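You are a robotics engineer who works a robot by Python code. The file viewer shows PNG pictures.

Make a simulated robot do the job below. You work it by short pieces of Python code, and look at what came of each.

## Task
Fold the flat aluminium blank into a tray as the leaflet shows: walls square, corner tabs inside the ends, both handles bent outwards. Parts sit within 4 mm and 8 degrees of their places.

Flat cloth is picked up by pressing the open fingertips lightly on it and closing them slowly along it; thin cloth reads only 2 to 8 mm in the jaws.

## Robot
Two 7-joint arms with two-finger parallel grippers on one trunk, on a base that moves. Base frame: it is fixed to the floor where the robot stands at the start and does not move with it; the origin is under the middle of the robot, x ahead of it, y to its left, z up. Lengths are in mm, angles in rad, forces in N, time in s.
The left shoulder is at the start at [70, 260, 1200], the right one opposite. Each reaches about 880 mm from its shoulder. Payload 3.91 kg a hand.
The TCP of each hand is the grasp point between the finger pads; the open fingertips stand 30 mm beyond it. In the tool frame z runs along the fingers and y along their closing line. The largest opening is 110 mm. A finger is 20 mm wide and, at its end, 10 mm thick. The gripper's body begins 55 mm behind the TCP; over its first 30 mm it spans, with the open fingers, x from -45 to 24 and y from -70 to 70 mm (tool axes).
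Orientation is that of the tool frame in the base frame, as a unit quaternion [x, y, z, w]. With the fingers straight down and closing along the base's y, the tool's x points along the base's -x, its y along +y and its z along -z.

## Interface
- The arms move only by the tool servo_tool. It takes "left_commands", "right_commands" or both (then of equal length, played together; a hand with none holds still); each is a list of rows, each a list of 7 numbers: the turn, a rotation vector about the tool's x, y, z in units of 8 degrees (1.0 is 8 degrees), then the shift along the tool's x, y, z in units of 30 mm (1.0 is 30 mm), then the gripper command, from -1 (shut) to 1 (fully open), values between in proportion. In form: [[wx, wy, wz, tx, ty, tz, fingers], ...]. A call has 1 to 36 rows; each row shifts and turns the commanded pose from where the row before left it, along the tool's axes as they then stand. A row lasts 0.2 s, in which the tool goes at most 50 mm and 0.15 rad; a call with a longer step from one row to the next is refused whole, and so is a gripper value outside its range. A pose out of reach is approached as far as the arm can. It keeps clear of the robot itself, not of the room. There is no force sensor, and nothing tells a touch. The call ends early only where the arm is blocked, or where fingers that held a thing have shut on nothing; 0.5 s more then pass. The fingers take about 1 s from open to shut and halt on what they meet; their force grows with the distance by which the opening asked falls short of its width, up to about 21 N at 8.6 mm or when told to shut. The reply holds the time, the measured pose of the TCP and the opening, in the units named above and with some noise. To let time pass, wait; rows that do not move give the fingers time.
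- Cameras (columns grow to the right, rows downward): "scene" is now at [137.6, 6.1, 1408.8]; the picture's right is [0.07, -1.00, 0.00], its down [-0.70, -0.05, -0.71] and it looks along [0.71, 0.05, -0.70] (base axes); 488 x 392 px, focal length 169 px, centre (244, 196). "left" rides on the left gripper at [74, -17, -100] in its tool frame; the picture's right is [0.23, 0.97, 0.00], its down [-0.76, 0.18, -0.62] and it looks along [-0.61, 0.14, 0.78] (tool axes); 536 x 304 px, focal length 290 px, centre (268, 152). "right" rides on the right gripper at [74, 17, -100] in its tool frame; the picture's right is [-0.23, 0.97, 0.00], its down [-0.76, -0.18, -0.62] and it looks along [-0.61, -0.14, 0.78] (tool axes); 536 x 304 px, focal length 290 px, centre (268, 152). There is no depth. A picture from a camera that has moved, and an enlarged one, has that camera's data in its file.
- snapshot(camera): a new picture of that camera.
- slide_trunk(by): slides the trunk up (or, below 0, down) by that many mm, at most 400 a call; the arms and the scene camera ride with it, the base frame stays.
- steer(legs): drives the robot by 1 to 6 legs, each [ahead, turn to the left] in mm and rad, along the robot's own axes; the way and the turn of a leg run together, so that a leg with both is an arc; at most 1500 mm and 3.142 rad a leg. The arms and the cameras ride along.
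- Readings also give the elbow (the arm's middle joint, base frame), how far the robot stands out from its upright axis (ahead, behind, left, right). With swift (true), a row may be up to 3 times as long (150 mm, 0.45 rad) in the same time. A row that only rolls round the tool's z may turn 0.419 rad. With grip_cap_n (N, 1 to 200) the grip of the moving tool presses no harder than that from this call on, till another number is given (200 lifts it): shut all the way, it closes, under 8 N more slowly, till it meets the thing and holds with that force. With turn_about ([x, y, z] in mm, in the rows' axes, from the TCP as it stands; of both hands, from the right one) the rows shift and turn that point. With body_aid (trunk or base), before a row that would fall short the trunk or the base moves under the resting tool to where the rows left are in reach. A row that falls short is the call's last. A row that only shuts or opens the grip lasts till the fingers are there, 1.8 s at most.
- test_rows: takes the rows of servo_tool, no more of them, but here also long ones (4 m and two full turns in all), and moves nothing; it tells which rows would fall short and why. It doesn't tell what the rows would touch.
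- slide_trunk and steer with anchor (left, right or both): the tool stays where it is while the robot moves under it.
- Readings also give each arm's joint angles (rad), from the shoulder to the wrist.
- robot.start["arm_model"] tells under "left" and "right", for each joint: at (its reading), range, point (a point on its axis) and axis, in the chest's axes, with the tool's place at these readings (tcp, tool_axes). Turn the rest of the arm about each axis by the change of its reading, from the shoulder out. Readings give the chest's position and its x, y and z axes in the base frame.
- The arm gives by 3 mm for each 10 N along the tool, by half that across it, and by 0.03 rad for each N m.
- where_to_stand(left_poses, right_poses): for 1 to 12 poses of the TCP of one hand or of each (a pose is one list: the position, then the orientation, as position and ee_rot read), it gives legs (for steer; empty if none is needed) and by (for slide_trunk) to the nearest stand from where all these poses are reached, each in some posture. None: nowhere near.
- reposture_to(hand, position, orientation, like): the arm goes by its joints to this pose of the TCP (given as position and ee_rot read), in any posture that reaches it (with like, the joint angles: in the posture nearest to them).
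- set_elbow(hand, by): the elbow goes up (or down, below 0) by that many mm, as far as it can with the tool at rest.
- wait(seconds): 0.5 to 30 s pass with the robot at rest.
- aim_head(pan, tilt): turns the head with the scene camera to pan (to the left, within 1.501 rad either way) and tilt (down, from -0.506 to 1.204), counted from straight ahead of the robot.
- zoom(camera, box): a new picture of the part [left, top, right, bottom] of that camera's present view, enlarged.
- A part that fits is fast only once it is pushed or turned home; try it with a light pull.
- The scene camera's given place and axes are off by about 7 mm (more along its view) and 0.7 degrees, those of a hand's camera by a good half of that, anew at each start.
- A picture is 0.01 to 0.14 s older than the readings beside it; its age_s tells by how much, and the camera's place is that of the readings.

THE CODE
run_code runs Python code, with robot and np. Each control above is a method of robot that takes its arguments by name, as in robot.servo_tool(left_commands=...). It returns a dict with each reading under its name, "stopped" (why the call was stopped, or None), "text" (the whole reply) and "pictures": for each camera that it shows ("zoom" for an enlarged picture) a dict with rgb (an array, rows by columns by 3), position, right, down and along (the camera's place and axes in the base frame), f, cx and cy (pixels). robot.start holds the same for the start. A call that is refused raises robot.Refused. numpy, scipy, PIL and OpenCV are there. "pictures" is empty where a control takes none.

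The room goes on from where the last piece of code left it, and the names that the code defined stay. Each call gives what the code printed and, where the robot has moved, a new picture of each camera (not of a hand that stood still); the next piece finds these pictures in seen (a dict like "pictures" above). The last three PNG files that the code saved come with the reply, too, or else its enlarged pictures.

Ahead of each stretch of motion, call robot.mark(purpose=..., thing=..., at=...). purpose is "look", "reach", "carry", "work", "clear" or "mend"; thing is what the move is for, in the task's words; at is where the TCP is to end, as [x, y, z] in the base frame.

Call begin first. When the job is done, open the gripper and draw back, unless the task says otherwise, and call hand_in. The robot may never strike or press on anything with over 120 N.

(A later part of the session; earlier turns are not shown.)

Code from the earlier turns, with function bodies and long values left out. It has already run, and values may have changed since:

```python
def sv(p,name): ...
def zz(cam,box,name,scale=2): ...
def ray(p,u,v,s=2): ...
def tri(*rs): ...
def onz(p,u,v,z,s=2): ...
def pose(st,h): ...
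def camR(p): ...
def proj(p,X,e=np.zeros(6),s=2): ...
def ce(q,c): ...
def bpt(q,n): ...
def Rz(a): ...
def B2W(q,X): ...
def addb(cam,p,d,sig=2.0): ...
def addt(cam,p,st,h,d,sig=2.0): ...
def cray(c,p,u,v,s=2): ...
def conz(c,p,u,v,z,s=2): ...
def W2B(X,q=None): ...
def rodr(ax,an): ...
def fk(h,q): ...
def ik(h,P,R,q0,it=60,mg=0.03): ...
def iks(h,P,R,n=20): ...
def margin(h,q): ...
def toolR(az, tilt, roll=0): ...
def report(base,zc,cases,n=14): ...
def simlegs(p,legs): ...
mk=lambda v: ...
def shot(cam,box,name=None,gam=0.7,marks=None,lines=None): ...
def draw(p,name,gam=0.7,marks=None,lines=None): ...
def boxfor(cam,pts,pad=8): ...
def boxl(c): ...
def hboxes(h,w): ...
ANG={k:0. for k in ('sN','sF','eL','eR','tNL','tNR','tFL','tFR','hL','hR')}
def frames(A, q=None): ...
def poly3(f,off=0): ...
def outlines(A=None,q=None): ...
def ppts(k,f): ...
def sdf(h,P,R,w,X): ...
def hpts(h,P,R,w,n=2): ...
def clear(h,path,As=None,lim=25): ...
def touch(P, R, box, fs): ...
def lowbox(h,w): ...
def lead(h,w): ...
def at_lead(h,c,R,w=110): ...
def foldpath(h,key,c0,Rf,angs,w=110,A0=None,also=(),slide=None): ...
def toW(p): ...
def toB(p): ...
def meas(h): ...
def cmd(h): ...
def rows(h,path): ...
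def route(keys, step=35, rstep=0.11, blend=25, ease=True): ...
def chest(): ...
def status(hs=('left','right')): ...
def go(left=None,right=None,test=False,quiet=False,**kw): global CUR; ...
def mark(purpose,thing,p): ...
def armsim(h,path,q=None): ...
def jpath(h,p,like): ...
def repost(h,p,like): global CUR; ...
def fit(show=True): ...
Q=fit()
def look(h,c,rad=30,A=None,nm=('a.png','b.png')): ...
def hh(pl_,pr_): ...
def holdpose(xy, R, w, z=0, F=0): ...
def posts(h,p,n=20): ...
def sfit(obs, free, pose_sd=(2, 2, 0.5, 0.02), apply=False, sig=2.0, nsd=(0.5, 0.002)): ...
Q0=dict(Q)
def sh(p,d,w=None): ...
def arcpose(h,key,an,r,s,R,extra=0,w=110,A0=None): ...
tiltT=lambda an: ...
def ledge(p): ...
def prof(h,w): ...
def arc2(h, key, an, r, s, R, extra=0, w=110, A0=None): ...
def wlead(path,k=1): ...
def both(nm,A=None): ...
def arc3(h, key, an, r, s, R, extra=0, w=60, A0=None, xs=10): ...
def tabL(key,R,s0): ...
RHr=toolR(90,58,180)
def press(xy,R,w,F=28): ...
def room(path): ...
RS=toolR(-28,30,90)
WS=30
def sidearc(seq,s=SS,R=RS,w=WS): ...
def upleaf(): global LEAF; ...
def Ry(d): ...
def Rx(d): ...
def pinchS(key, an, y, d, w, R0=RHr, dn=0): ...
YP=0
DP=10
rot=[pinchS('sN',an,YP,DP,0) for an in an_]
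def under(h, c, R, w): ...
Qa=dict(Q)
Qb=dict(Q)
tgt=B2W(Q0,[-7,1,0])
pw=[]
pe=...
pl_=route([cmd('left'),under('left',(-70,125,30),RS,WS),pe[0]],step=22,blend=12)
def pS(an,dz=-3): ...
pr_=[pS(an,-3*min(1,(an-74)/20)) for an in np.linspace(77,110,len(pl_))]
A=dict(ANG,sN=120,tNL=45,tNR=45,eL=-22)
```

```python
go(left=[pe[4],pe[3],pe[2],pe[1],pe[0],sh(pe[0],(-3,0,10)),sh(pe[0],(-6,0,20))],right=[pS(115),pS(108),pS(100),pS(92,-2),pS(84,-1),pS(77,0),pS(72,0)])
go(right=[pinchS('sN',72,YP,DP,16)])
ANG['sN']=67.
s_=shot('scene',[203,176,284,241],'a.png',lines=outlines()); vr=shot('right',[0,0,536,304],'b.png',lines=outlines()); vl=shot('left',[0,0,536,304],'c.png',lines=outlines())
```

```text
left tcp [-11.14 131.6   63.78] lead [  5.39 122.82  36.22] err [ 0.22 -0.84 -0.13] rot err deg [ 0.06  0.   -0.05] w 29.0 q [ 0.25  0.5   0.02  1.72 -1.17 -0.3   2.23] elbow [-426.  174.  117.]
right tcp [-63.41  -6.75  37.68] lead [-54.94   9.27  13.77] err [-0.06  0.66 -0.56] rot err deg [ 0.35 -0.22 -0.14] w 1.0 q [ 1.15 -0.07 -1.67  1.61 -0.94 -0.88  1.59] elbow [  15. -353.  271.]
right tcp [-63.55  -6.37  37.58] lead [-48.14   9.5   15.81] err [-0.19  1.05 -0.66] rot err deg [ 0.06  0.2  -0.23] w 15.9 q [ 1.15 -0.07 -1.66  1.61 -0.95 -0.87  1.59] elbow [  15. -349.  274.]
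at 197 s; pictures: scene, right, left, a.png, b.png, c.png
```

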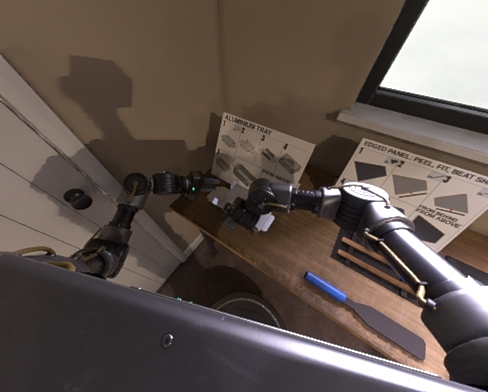

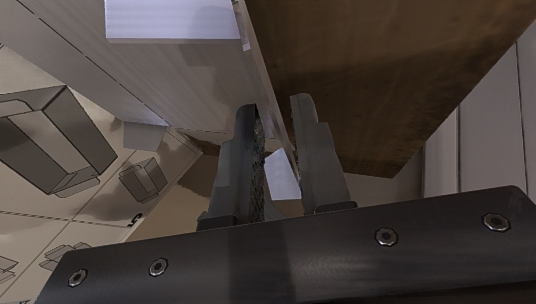

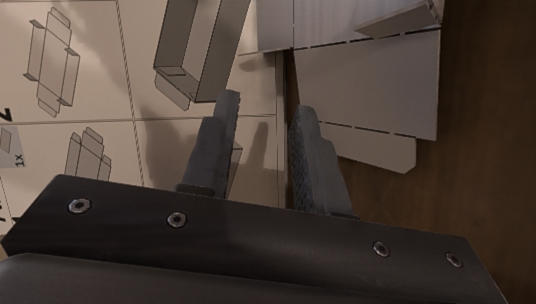

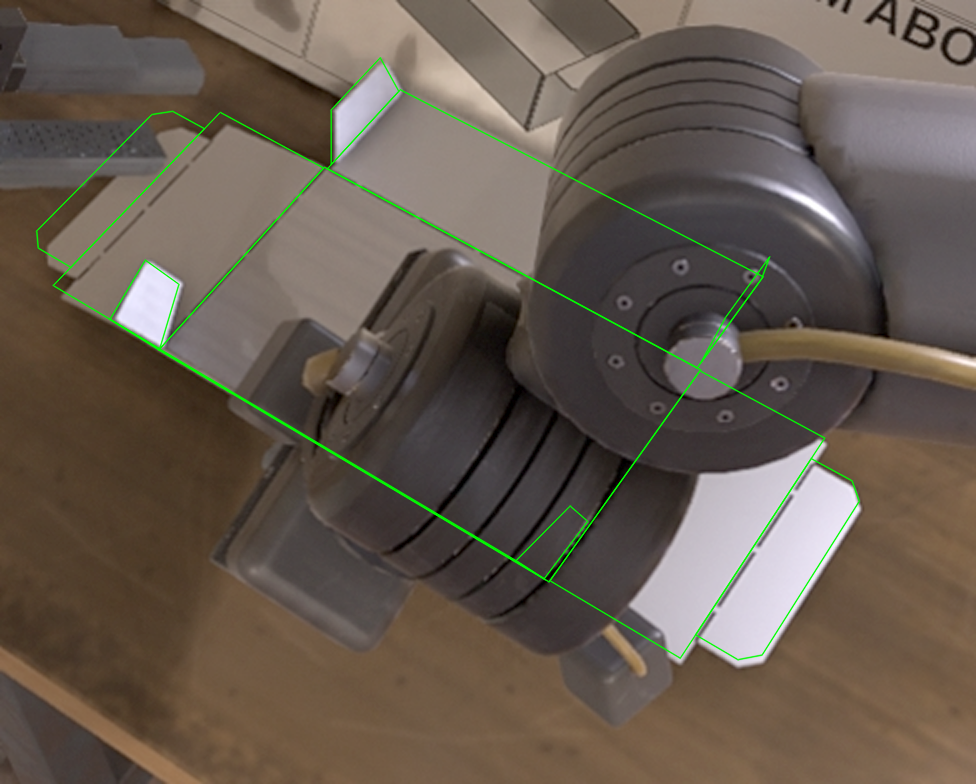

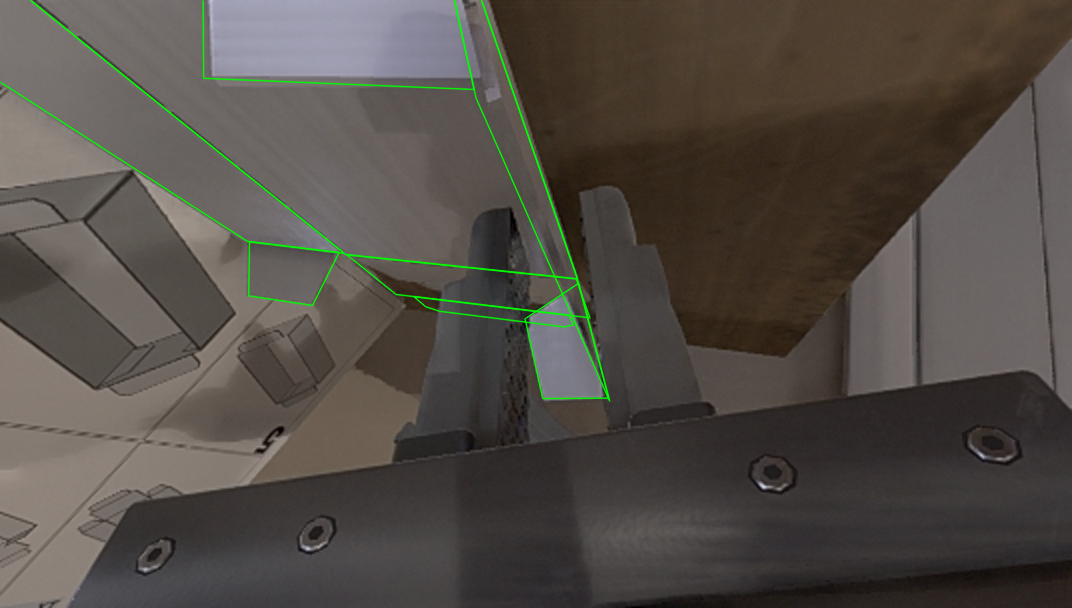

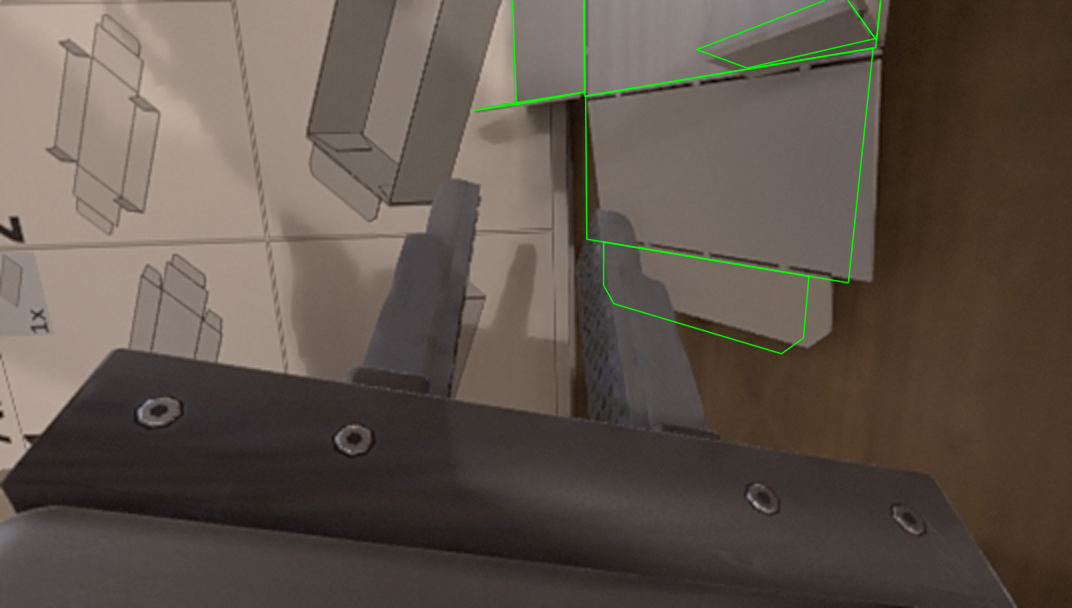

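```python
ANG.update(eL=-9.,eR=-3.,sN=66.)
def push(h,key,an,s,e,R,w,A0=None,inner=False,extra=0,ref=None,box=None):
    # put tool point ref at (s,e) of the panel, then slide along its normal till the finger touches
    A=dict(A0 or ANG); A[key]=an; f=list(frames(A)[key])
    if inner: f[3]=-f[3]
    box=box or lowbox(h,w); ref=np.array([0,np.mean(box[1]),30]) if ref is None else np.array(ref,float)
    P=f[0]+s*f[1]+e*f[2]-R@ref; g,x,n=touch(P,R,box,[f]); P=P+(extra-g)*n
    return (P,R,w),A,np.array(f[1:3])@(x-f[0])
RT=toolR(-15,48,90); A1=dict(ANG,sN=62.)
o=[push('left','tNL',an,30,e,RT,WS,A1,True) for an,e in ((100,21),(80,21),(60,22),(40,24),(20,25),(0,25),(-20,25),(-35,24),(-45,24))]
fU=[x[0] for x in o]; AU=[x[1] for x in o]; print(np.array([x[2] for x in o]).T, np.array([p[0] for p in fU]).T)
print(clear('left',fU,AU),hh(fU,[pinchS('sN',62,YP,DP,0)]))
ev=frames(A1)['sN'][2]
app=route([cmd('left'),sh(fU[0],ev*38+[8,22,0]),sh(fU[0],ev*30),fU[0]],step=22,blend=10); print(clear('left',app,[A1]*len(app)),hh(app,[pinchS('sN',62,YP,DP,0)])); room(app+fU); go(left=app+fU,test=True)
```

```text
[[44.77 43.4  41.68 41.54 41.54 43.03 42.06 41.46 34.47]
 [12.27 17.31 23.63 24.13 24.13 18.66 22.24 24.13 24.13]] [[-53.6  -49.35 -46.54 -49.56 -55.15 -60.57 -67.51 -73.19 -77.51]
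 [ 67.95  73.33  82.51  96.33 104.84 109.31 111.89 110.98 109.61]
 [ 70.32  72.58  74.08  72.47  69.5   66.62  62.93  59.91  57.61]]
tNL 0.4(tp@3), sN 4.5(fp@0) (np.float64(12.2), 'L:cam', 'R:wr', 0)
tNL 4.4(tp@8), sN 4.5(fp@8) (np.float64(12.2), 'L:cam', 'R:wr', 8)
ik fail at 4
max Y elbow,wrist [194.63 248.25] knob centre dist 157 last q [ 0.3   0.56 -0.08  2.07 -1.4  -0.63  2.82] [-418.  195.  132.]
18 rows: left hand would fall short: row 5, 6 (row 5: joint 5, 7 at its end (1 is at the shoulder); short by 5.0 mm and 0.017 rad; another posture of the arm reaches the last pose; with body_aid the robot looks for a place from which the rows are in reach)
at 197 s; pictures: scene
```

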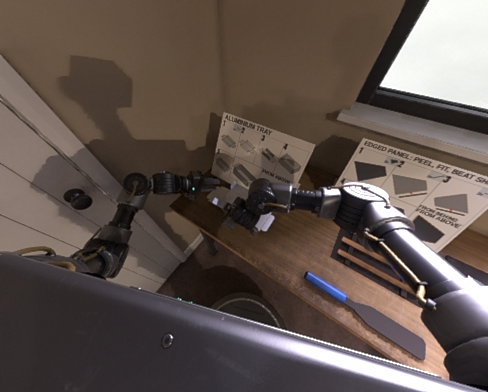

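```python
BOTH=((-10,10),(-10,10),(-55,30))
RT=toolR(-15,46,170)
o=[push('left','tNL',an,30,e,RT,0,A1,True,box=BOTH) for an,e in ((103,24),(80,24),(60,25),(40,26),(20,26),(0,26),(-20,26),(-35,25),(-45,25))]
fU=[sh(x[0],(0,1.5,0)) for x in o]; AU=[x[1] for x in o]; print(np.array([x[2] for x in o]).T, np.array([p[0] for p in fU]).T)
print(clear('left',fU,AU),hh(fU,[pinchS('sN',62,YP,DP,0)]))
app=route([cmd('left'),sh(fU[0],ev*36+[8,22,0]),sh(fU[0],ev*28),fU[0]],step=24,rstep=.125,blend=10); print(clear('left',app,[A1]*len(app)),hh(app,[pinchS('sN',62,YP,DP,0)])); room(app+fU); go(left=app+fU,test=True)
```

```text
[[41.54 44.73 42.71 41.54 41.54 42.96 41.63 32.88 29.56]
 [24.13 12.44 19.83 24.13 24.13 18.95 23.8  24.13 24.13]] [[-66.88 -61.6  -57.59 -59.15 -65.4  -72.18 -79.71 -86.87 -92.24]
 [ 71.96  77.93  86.12  99.25 109.45 115.85 119.69 118.87 116.98]
 [ 57.19  60.    62.13  61.3   57.98  54.37  50.37  46.56  43.71]]
tNL -1.0(tp@0), sN 4.7(tm@0) (np.float64(31.9), 'L:rail', 'R:mot', 0)
tNL 3.3(tp@17), sN 4.7(tm@17) (np.float64(31.9), 'L:rail', 'R:mot', 17)
max Y elbow,wrist [221.63 255.27] knob centre dist 148 last q [ 0.11  0.67 -0.13  2.08 -1.15 -0.64  1.31] [-486.  205.  137.]
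27 rows: every row is in reach
at 197 s; pictures: scene
```

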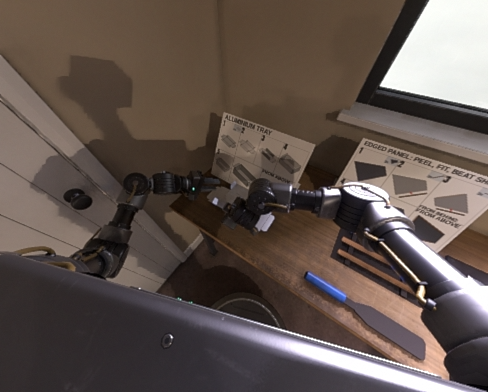

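```python
mark('reach','near left corner tab, from inside',fU[0])
go(left=app,right=[pinchS('sN',69,YP,DP,12),pinchS('sN',66,YP,DP,6),pinchS('sN',66,YP,DP,0),pinchS('sN',66,YP,DP,0),pinchS('sN',65,YP,DP,0),pinchS('sN',63,YP,DP,0)])
vl=shot('left',[100,0,436,190],'a.png',lines=outlines(A1))
mark('work','swing the near left corner tab out of the way',fU[-1]); go(left=fU[1:]); status(('right',))
vl=shot('left',[100,0,436,190],'b.png',lines=outlines(AU[-1])); s_=shot('scene',[195,176,255,224],'c.png',lines=outlines(AU[-1]))
```

```text
left tcp [-66.54  71.8   56.48] lead [-46.37  66.49  34.92] err [ 0.34 -0.16 -0.71] rot err deg [-0.13 -0.06  0.1 ] w 0.2 q [ 0.28  0.7  -0.4   2.13 -1.09 -0.74  1.49] elbow [-444.  221.  151.]
right tcp [-69.48  -6.32  36.58] lead [-57.39   9.6   14.21] err [-0.22  1.09  0.78] rot err deg [ 0.18 -0.1  -0.2 ] w 1.0 q [ 1.14 -0.12 -1.73  1.63 -0.96 -1.05  1.61] elbow [   4. -337.  270.]
left tcp [-91.88 117.61  43.48] lead [-71.65 112.41  21.95] err [ 0.36  0.63 -0.22] rot err deg [-0.11 -0.15  0.36] w 0.2 q [ 0.15  0.79 -0.3   2.09 -0.98 -0.62  1.36] elbow [-488.  236.  163.]
right tcp [-69.93  -6.87  36.68] lead [-57.91   9.11  14.31] err [-0.67  0.55  0.88] rot err deg [ 0.21 -0.06 -0.01] w 1.0 q [ 1.14 -0.12 -1.73  1.63 -0.96 -1.05  1.6 ] elbow [   6. -334.  266.]
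at 203 s; pictures: scene, right, left, a.png, b.png, c.png
```

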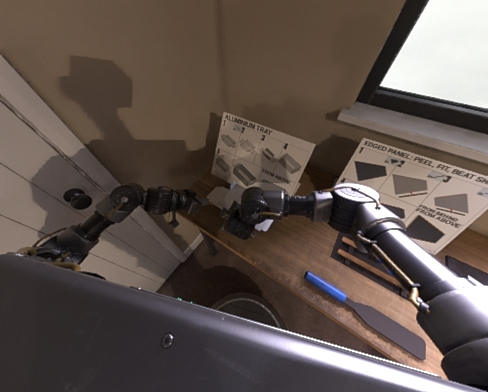

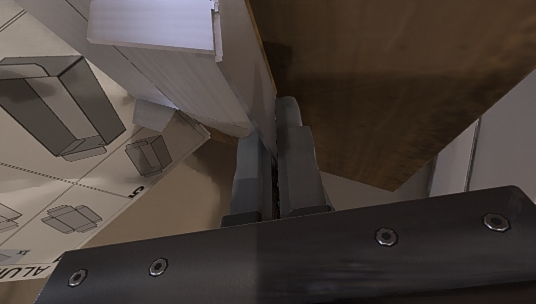

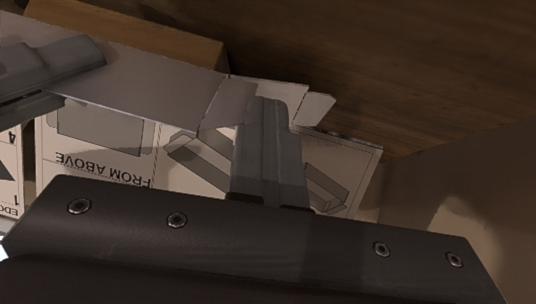

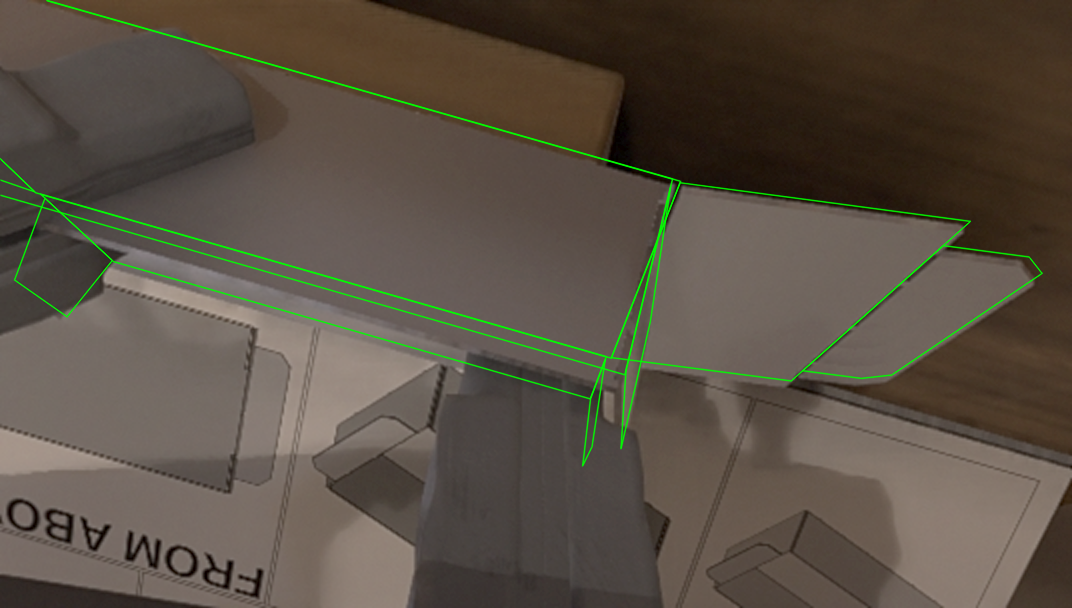

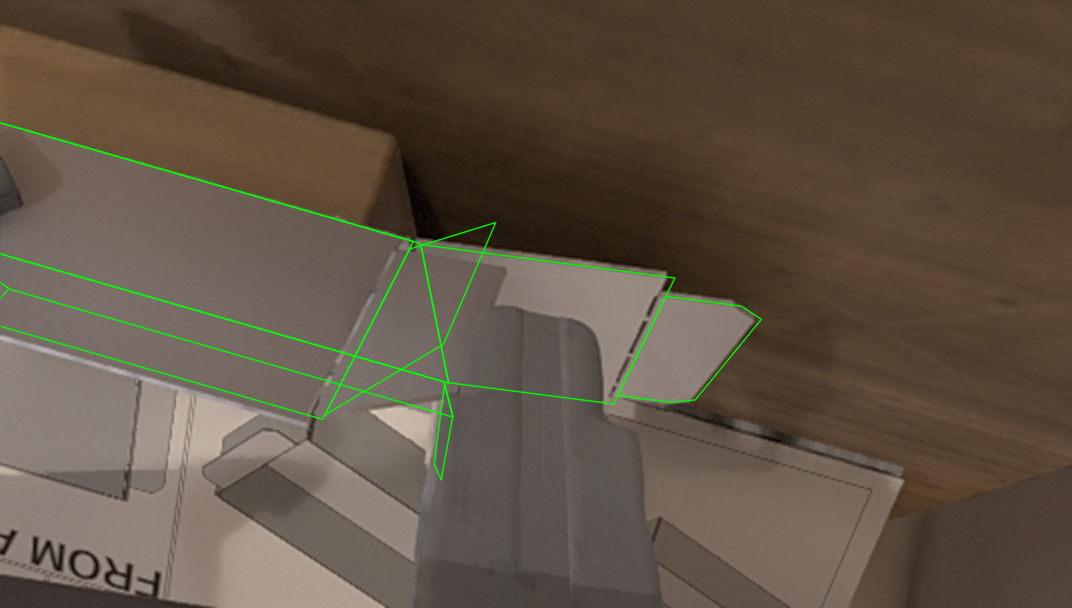

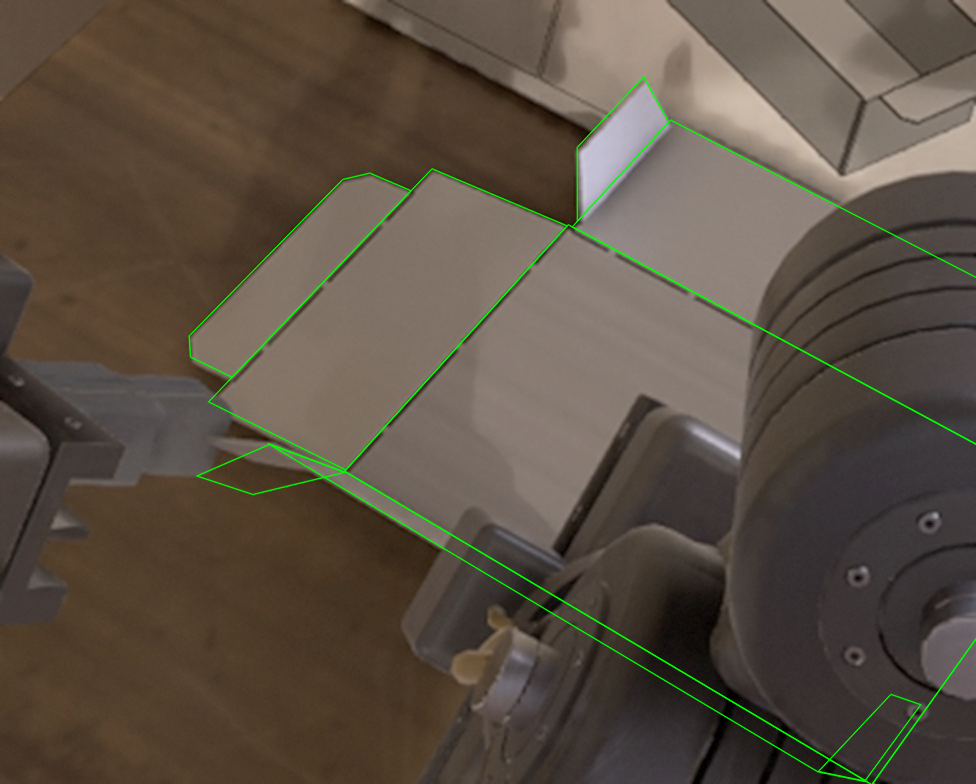

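```python
c0=cmd('left'); off=[sh(c0,d) for d in ((4,1,3),(10,4,8),(14,8,14))]
mark('clear','near left corner tab',off[-1]); go(left=off)
A=dict(A1,tNL=45)
vl=shot('left',[100,0,436,190],'b.png',lines=outlines(A)); s_=shot('scene',[195,176,255,224],'c.png',lines=outlines(A))
```

```text
left tcp [-77.95 124.26  57.78] lead [-57.75 119.05  36.22] err [ 0.3  -0.72  0.08] rot err deg [-0.11 -0.05  0.35] w 0.2 q [ 0.23  0.8  -0.31  2.08 -1.04 -0.6   1.42] elbow [-471.  246.  172.]
at 205 s; pictures: scene, left, b.png, c.png
```

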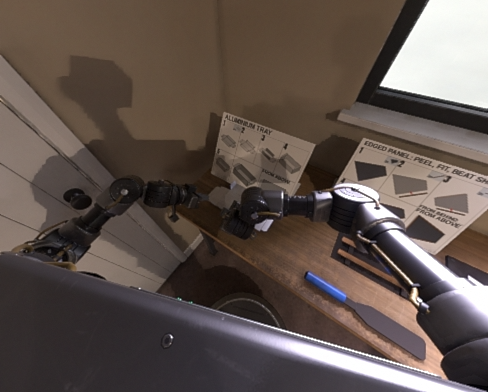

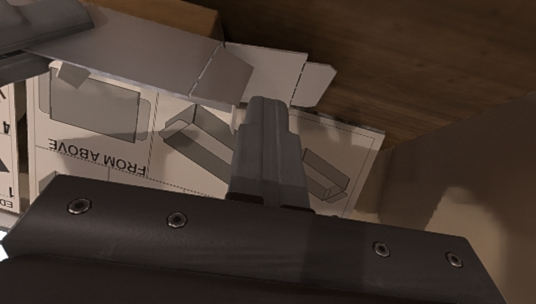

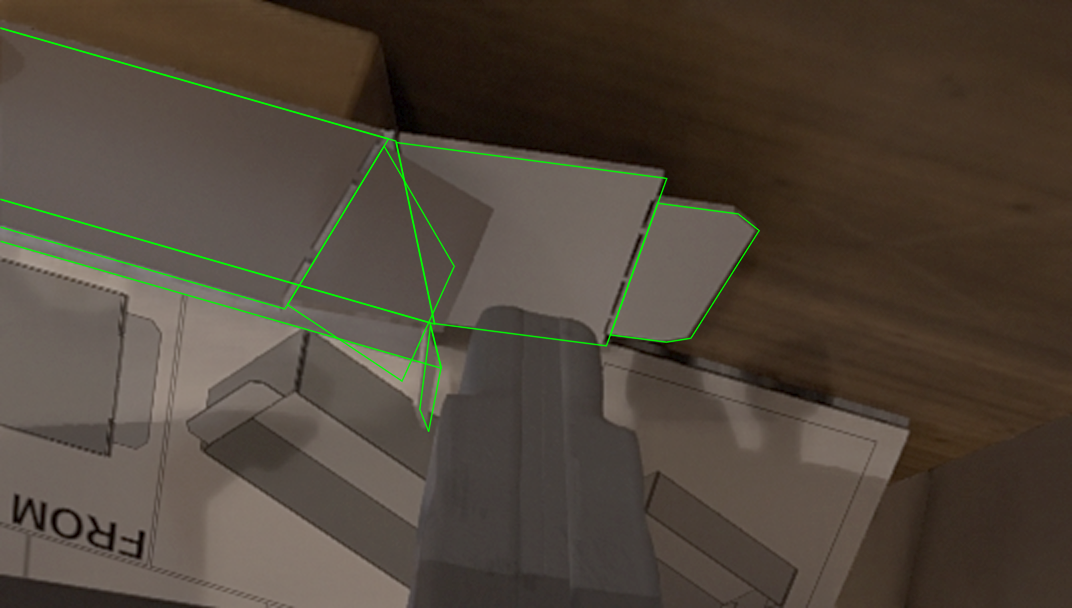

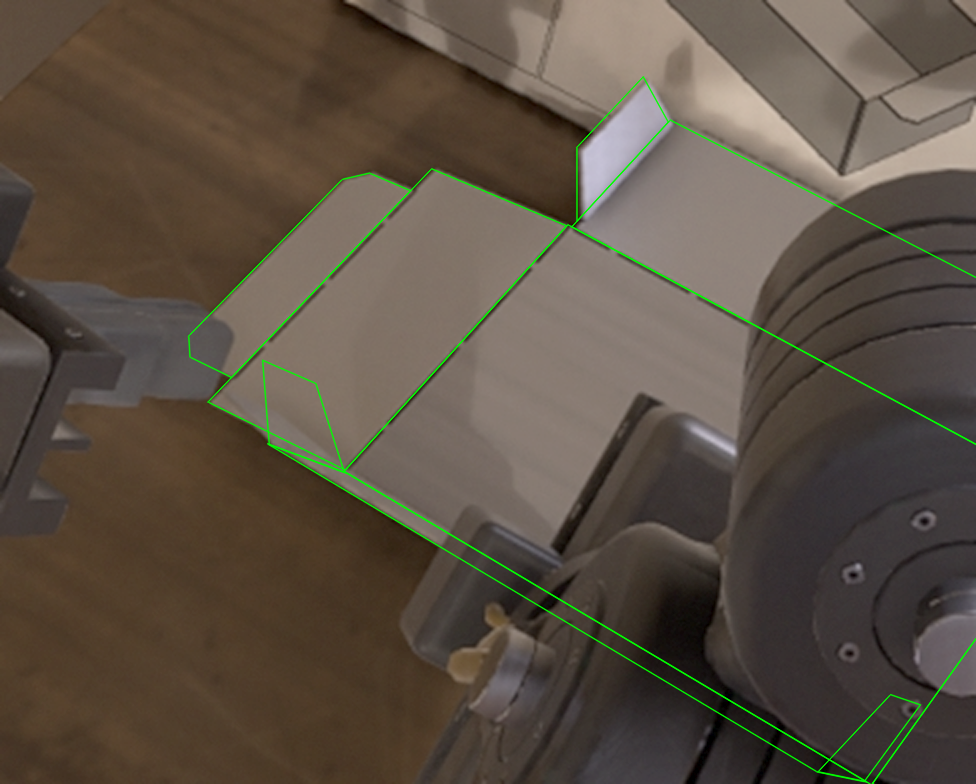

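```python
q_,A_=sfit([(vl,'tNL',3,(493,208)),(vl,'tNL',2,(441,330)),(vl,'fl',3,(395,131)),(vl,'eL',3,(663,170)),(s_,'fl',3,(347,471)),(s_,'fl',2,(570,228)),(s_,'eL',2,(433,172)),(s_,'eL',3,(211,404)),(s_,'tFL',2,(644,77)),(s_,'tFL',3,(579,148))],['tNL','eL','tFL','sN'],nsd=(1.2,.003))
Q.update(q_); Q['cz']=Q0['cz']-.3; ANG.update(A_); ANG['sN']=66.; upleaf()
HX3=(26,30); H3=holdpose(HX3,RHr,0)
RT2=toolR(-8,48,175)
o=[push('left','tNR',an,28,e,RT2,0,None,True,box=BOTH) for an,e in ((102,24),(80,24),(60,24),(40,24),(20,24),(0,24),(-15,24),(-28,24),(-36,24))]
fU=[x[0] for x in o]; AU=[x[1] for x in o]; print(np.array([x[2] for x in o]).T, np.array([p[0] for p in fU]).T)
print(clear('left',fU,AU),hh(fU,[H3]))
ev=frames(ANG)['sN'][2]
app=route([cmd('left'),sh(cmd('left'),(0,-30,26)),sh(fU[0],ev*34+[0,22,0]),sh(fU[0],ev*28),fU[0]],step=30,rstep=.125,blend=10); print(clear('left',app),hh(app,[H3])); room(app+fU); go(left=app+fU,test=True)
```

```text
shift [ 1.22 -0.98 -0.34] yaw deg -0.48 {'tNL': '42.0±1.7', 'eL': '-9.7±0.5', 'tFL': '80.3±1.6', 'sN': '125.1±1.2'} res [-4.8 -5.8  4.6  5.3  0.6  1.4 -0.2 -0.1 -0.8  0.4  0.2 -0.8  1.2 -0.2 -0.1 -0.3  0.3  0.7 -0.6  0.2]
[[29.71 25.78 44.23 42.56 41.54 44.89 43.67 42.54 41.83]
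 [24.13 15.89 14.25 20.38 24.13 11.84 16.33 20.49 23.07]] [[ -62.63  -58.56  -56.04  -55.71  -60.4   -67.22  -71.45  -76.74  -80.58]
 [ -64.66  -72.65  -78.88  -87.32  -97.09 -104.17 -108.12 -110.43 -110.98]
 [  56.01   57.83   58.95   59.09   57.     53.97   52.08   49.73   48.02]]
tNR 0.4(tm@4), sN 3.7(tm@0) (np.float64(19.9), 'L:tm', 'R:cam', 3)
sN 3.7(tm@10), tNR 5.1(fm@10), tNL 5.9(tm@0) (np.float64(17.7), 'L:tp', 'R:rail', 7)
ik fail at 18
max Y elbow,wrist [245.27 204.36] knob centre dist 136 last q [ 1.08  0.3  -1.67  2.22 -1.47 -1.24  2.95] [-190.  157.  253.]
20 rows: left hand would fall short: row 7, 8, 9, 10, 13, 14, 15, 16, 17, 18, 19 (row 7: the arm would meet the other arm; short by 16.0 mm and 0.017 rad; the last pose is in reach with the trunk moved by -350.0 mm; with body_aid the robot looks for a place from which the rows are in reach)
at 205 s; pictures: scene
```

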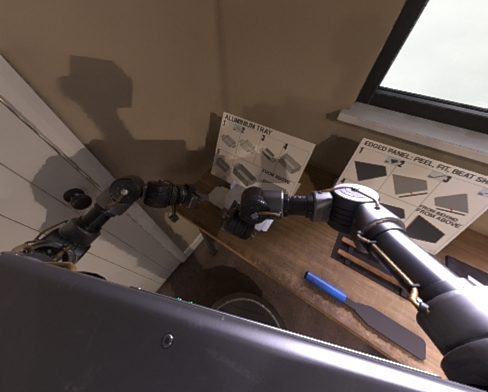

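```python
ANG.update(tNL=7.,sN=63.)
q_,A_=sfit([(vl,'tNL',3,(493,208)),(vl,'tNL',2,(441,330)),(vl,'fl',3,(395,131)),(vl,'eL',3,(663,170)),(s_,'fl',3,(347,471)),(s_,'fl',2,(570,228)),(s_,'eL',2,(433,172)),(s_,'eL',3,(211,404)),(s_,'tFL',2,(644,77)),(s_,'tFL',3,(579,148))],['tNL','eL','tFL'],nsd=(1.2,.003))
Q.update(q_); Q['cz']=Q0['cz']-.3; ANG.update(A_); ANG['sN']=66.; upleaf()
RHl=toolR(-60,55,180); HXl=(24,30); HL=holdpose(HXl,RHl,0)
pl_=route([cmd('left'),holdpose((-10,95),toolR(-40,52,178),0,z=52),holdpose((24,40),RHl,0,z=35),holdpose(HXl,RHl,0,z=8)],step=28,blend=12)
W2=40; RW=pinchS('sN',66,0,0,0)[1]; IN=((-10,10),(-W2/2-10,-W2/2),(-55,30)); print('inner finger dir',RW@[0,-1,0])
o=[push('right','tNR',an,s,e,RW,W2,None,True,box=IN) for an,s,e in ((105,30,19),(80,30,19),(60,30,21),(40,30,23),(20,30,24),(0,30,25),(-15,30,25),(-27,30,25),(-35,30,25))]
fU=[x[0] for x in o]; AU=[x[1] for x in o]; print(np.array([x[2] for x in o]).T, np.array([p[0] for p in fU]).T)
pr_=[pinchS('sN',66,YP,DP,14)]+route([pinchS('sN',66,YP,DP,24),fU[0]],step=12)
print(clear('right',pr_),'|',clear('right',fU,AU),'|',clear('left',pl_),hh(pl_,pr_),hh([HL],fU)); room(pl_); go(left=pl_,right=pr_+fU,test=True)
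```

```text
shift [-0.75  0.07 -0.18] yaw deg 0.58 {'tNL': '8.3±1.3', 'eL': '-9.0±0.5', 'tFL': '81.2±1.6'} res [ 0.2  1.   0.6 -0.8 -1.2  0.4  0.3 -0.3  0.   1.   0.  -0.9  0.3 -0.7 -0.1 -0.   0.2  0.4 -0.4  0.2]
inner finger dir [0.91 0.   0.41]
[[43.03 43.33 41.54 41.54 41.54 30.54 35.3  35.3  35.3 ]
 [18.67 17.57 24.13 24.13 24.13 24.13 18.1  19.71 20.92]] [[ -84.36  -75.7   -72.26  -77.06  -83.61  -91.13  -95.42  -99.35 -102.17]
 [ -73.61  -81.29  -95.56 -111.35 -119.4  -123.86 -124.95 -125.13 -124.76]
 [  45.23   49.09   50.62   48.48   45.56   42.22   40.3    38.55   37.3 ]]
tNR 4.1(fm@9), sN 7.0(tm@0), fl 12.0(tm@0) | tNR 0.2(tm@2), sN 7.9(tm@0), table 24.0(@8) | tNL 2.0(tm@0), fl 8.5(tm@13), sF 19.7(tp@13), sN 24.5(tm@1) (np.float64(85.1), 'L:rail', 'R:mot', 0) (np.float64(86.1), 'L:rail', 'R:tm', 0)
max Y elbow,wrist [257.08 229.06] knob centre dist 109 last q [ 0.79  0.51 -0.7   1.47 -1.4  -0.28  0.71] [-280.  213.  206.]
19 rows: every row is in reach
at 205 s; pictures: scene
```

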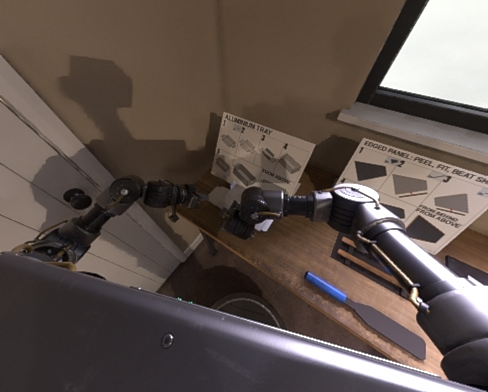

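```python
RHl=toolR(-55,55,180); HL=holdpose(HXl,RHl,0)
pl_=route([cmd('left'),sh(cmd('left'),(0,-6,22)),holdpose((-42,55),toolR(-15,44,178),0,z=54),holdpose((10,35),toolR(-30,46,180),0,z=48),holdpose((24,33),RHl,0,z=25),holdpose(HXl,RHl,0,z=8)],step=28,blend=14)
print(clear('left',pl_),hh(pl_,pr_),hh([HL],fU)); room(pl_); print(np.array([pp[3] for q,pp in armsim('left',pl_)]).T.round()); go(left=pl_,right=pr_+fU,test=True)
```

```text
tNL 3.5(tm@0), fl 8.5(tp@14), sN 14.2(tm@2), sF 19.8(tp@14) (np.float64(50.5), 'L:rail', 'R:mot', 4) (np.float64(82.2), 'L:rail', 'R:tm', 0)
max Y elbow,wrist [253.3  212.21] knob centre dist 129 last q [ 0.75  0.51 -0.67  1.53 -1.39 -0.34  0.8 ] [-289.  212.  198.]
[[-467. -459. -449. -436. -422. -403. -381. -360. -345. -330. -316. -303. -292. -287. -289.]
 [ 252.  253.  248.  239.  230.  226.  223.  221.  221.  222.  221.  220.  218.  215.  212.]
 [ 177.  179.  173.  165.  157.  157.  161.  166.  173.  181.  188.  196.  202.  202.  198.]]
19 rows: every row is in reach
at 205 s; pictures: scene
```

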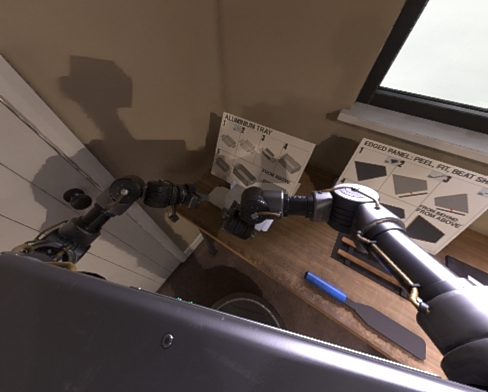

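```python
HXl=(22,15); HL=holdpose(HXl,RHl,0)
pl_=route([cmd('left'),sh(cmd('left'),(0,-6,22)),holdpose((-42,50),toolR(-15,44,178),0,z=54),holdpose((10,22),toolR(-30,46,180),0,z=48),holdpose((22,17),RHl,0,z=25),holdpose(HXl,RHl,0,z=8)],step=28,blend=14)
pp_=press(HXl,RHl,0,F=40)
mark('reach','floor of the blank, to hold it down; near right corner tab',pp_[-1]); go(left=pl_+pp_,right=wlead(pr_))
vr=shot('right',[100,0,436,190],'a.png',lines=outlines())
mark('work','swing the near right corner tab out of the way',fU[-1]); go(right=fU[1:])
vr=shot('right',[100,0,436,190],'b.png',lines=outlines(AU[-1]))
ev=frames(ANG)['sN'][2]; nv=frames(ANG)['sN'][3]; c0=cmd('right')
off=[sh(c0,nv*8+ev*2),sh(c0,nv*18+ev*8),sh(c0,nv*22+ev*18),sh(c0,nv*22+ev*28+[0,6,0])]
mark('clear','near right corner tab',off[-1]); go(right=off)
ANG['tNR']=8.
vr=shot('right',[100,0,436,190],'c.png',lines=outlines())
```

```text
left tcp [17.39 21.91 29.98] lead [27.57  7.74  5.58] err [-0.94  1.68 10.23] rot err deg [-0.37 -0.46  0.14] w 0.2 q [ 0.84  0.58 -0.94  1.56 -1.18 -0.24  0.86] elbow [-289.  232.  223.]
right tcp [-83.7  -73.47  47.38] lead [-54.91 -57.54  32.37] err [0.67 0.14 2.15] rot err deg [ 0.01 -0.01  0.06] w 40.4 q [ 1.11  0.   -1.68  1.88 -1.21 -1.1   1.84] elbow [  20. -378.  260.]
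right tcp [-102.9  -122.86   37.18] lead [ -73.92 -106.89   22.39] err [-0.73  1.9  -0.12] rot err deg [ 0.12 -0.27  0.09] w 40.7 q [ 1.23 -0.01 -1.91  2.05 -1.25 -1.13  2.18] elbow [  32. -364.  295.]
right tcp [ -95.04 -119.92   71.38] lead [ -66.17 -103.95   56.5 ] err [-1.58 -1.16 -0.44] rot err deg [ 0.18 -0.15  0.05] w 40.5 q [ 1.39 -0.08 -1.95  2.1  -1.3  -1.02  2.38] elbow [  40. -338.  350.]
at 213 s; pictures: scene, right, left, a.png, b.png, c.png
```

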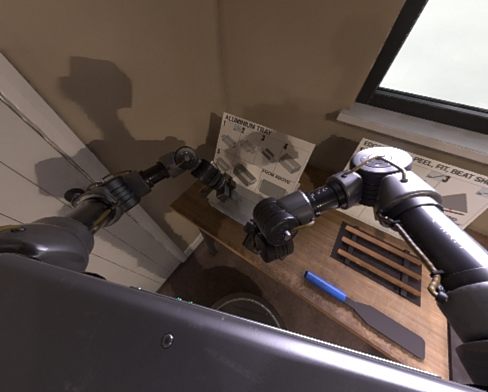

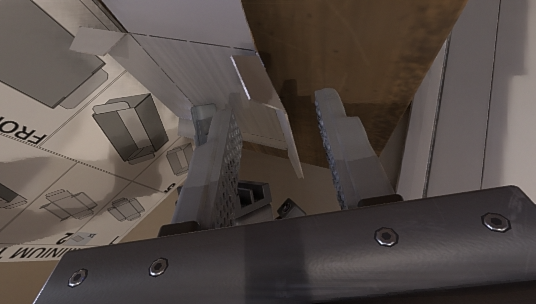

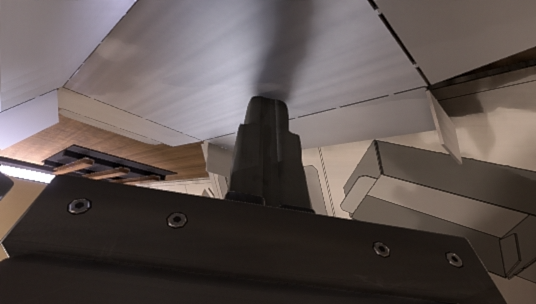

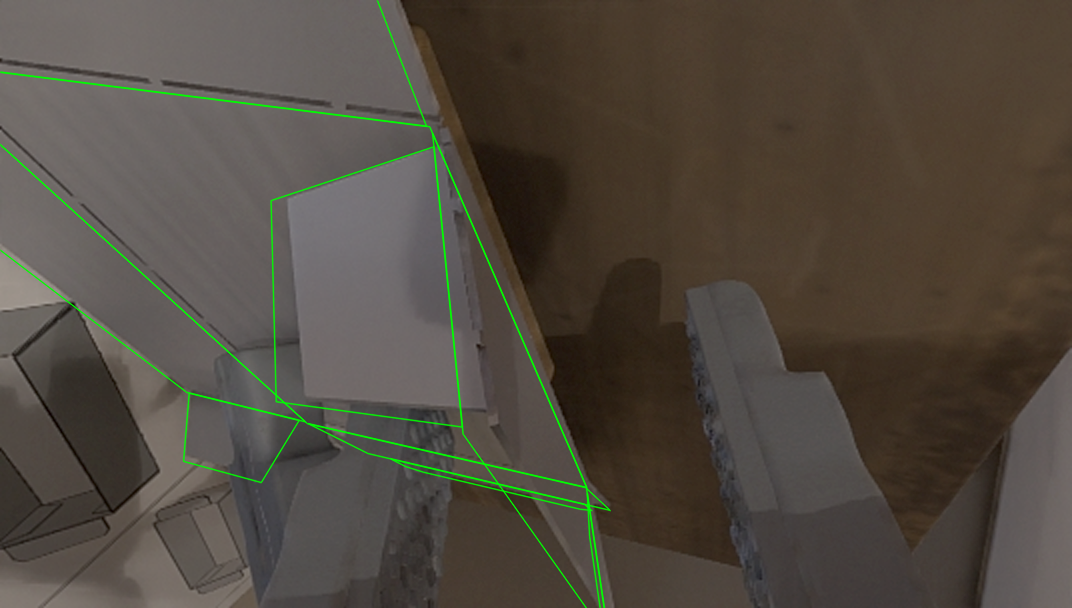

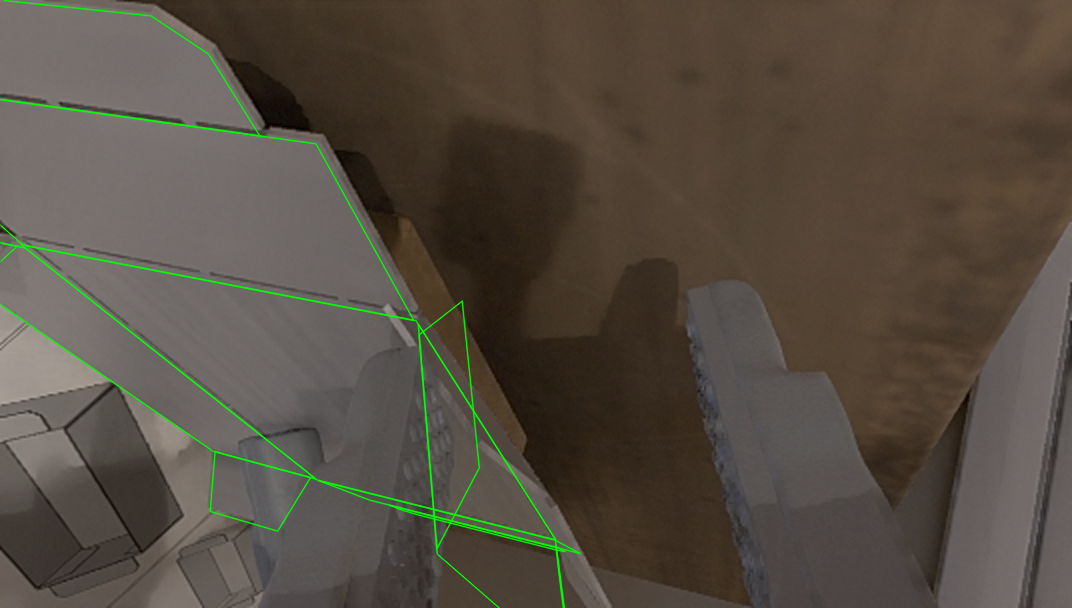

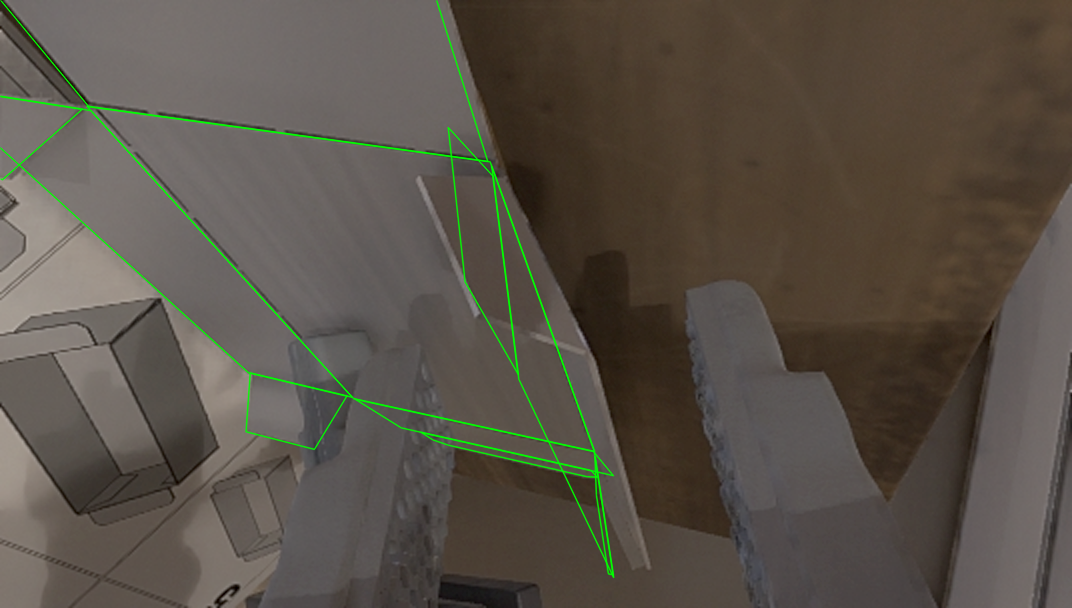

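```python
ANG.update(tNR=38.,sN=53.)
q_,A_=sfit([(vr,'tNR',3,(419,177)),(vr,'tNR',2,(478,315)),(vr,'sN',3,(594,364)),(vr,'sN',2,(648,568)),(vr,'fl',1,(91,103)),(vr,'fl',0,(497,160))],['tNR','sN'],nsd=(1.0,.003))
# loaded picture: same camera turn, shifted by the TCP's move
pb=dict(vr); pb['position']=np.array(vr['position'])+Rz(Q['yaw'])@(np.array([-102.9,-122.86,37.18])-[-95.04,-119.92,71.38])
ANG.update(tNR=10.,sN=45.)
_=sfit([(pb,'tNR',3,(388,307)),(pb,'fl',0,(416,311)),(pb,'eR',3,(322,136)),(pb,'fl',1,(20,236)),(pb,'sN',(2,3),(604,605)),(pb,'sN',3,(553,503)),(pb,'tNR',(1,2),(482,443))],['tNR','sN'],nsd=(1.0,.003))
ANG.update(A_)
```

```text
shift [-0.89 -0.71  0.04] yaw deg -0.60 {'tNR': '40.7±1.0', 'sN': '51.4±0.5'} res [-0.2 -0.4  0.2  0.4 -0.7 -1.3  0.1 -0.  -0.4  0.1  1.   1.2]
shift [-0.36  1.84 -0.09] yaw deg -0.67 {'tNR': '11.2±0.8', 'sN': '39.8±0.5'} res [-1.2 -1.2  1.3  1.7  0.7  0.1 -1.   0.1 -1.  -0.7 -0.  -0.2]
at 213 s; pictures: none, as the robot has not moved
```

```python
Q.update(q_); Q['cz']=Q0['cz']-.3; upleaf()
RP=Ry(-24)@RHr; YS=-22
def rodS(an,r=36,e=0,R=None): return push('right','sN',an,YS,r,RP if R is None else R,0,None,False,e,ref=[10,-10,30],box=BOTH)
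o=[rodS(an,r,e) for an,r,e in ((44,36,0),(52,36,0),(66,36,1),(80,36,1.5),(93,36,2),(103,36,2.5),(109,36,2.5),(111,36,2.5))]
fS=[x[0] for x in o]; AS=[x[1] for x in o]; print(np.array([x[2] for x in o]).T)
app=wlead(route([cmd('right'),sh(fS[0],(-12,-12,34)),fS[0]],step=24,blend=10)); print(clear('right',app),'|',clear('right',fS,AS),hh([meas('left')],fS),clear('left',[meas('left')]*len(AS),AS))
mark('work','fold the near side wall up again',fS[-1]); go(right=app+fS[1:])
va=shot('right',[100,0,436,190],'a.png',lines=outlines(AS[-1]))
off=[rodS(an)[0] for an in (104,90,76,64,58)]
mark('clear','near side wall',off[-1]); go(right=off)
vr=shot('right',[100,0,436,190],'b.png',lines=outlines(dict(ANG,sN=80))); s_=shot('scene',[195,176,255,224],'c.png',lines=outlines(dict(ANG,sN=80)))
```

```text
[[-30.84 -30.45 -30.2  -22.   -22.   -22.   -22.   -22.  ]
 [ 49.12  49.12  49.12  36.    36.    36.    36.    36.  ]]
sN 5.8(tm@6), tNR 9.5(tm@0) | sN -0.5(tm@2) (np.float64(30.7), 'L:rail', 'R:fm', 6) fl 0.3(tp@0), sN 12.1(rail@4), tNL 12.9(cam@2), sF 14.8(tp@0)
right tcp [-59.5  -29.26  59.08] lead [-49.21 -13.32  35.84] err [-1.86  0.16  2.68] rot err deg [0.03 0.04 0.16] w 0.0 q [ 1.4  -0.14 -1.95  1.74 -0.93 -0.86  1.94] elbow [  34. -319.  357.]
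right tcp [-93.08 -30.23  52.68] lead [-82.6  -14.3   29.52] err [ 0.39 -0.81 -0.12] rot err deg [ 0.13 -0.21 -0.15] w 0.0 q [ 1.36 -0.21 -1.95  1.76 -1.04 -0.92  2.08] elbow [  14. -298.  345.]
at 218 s; pictures: scene, right, a.png, b.png, c.png
```

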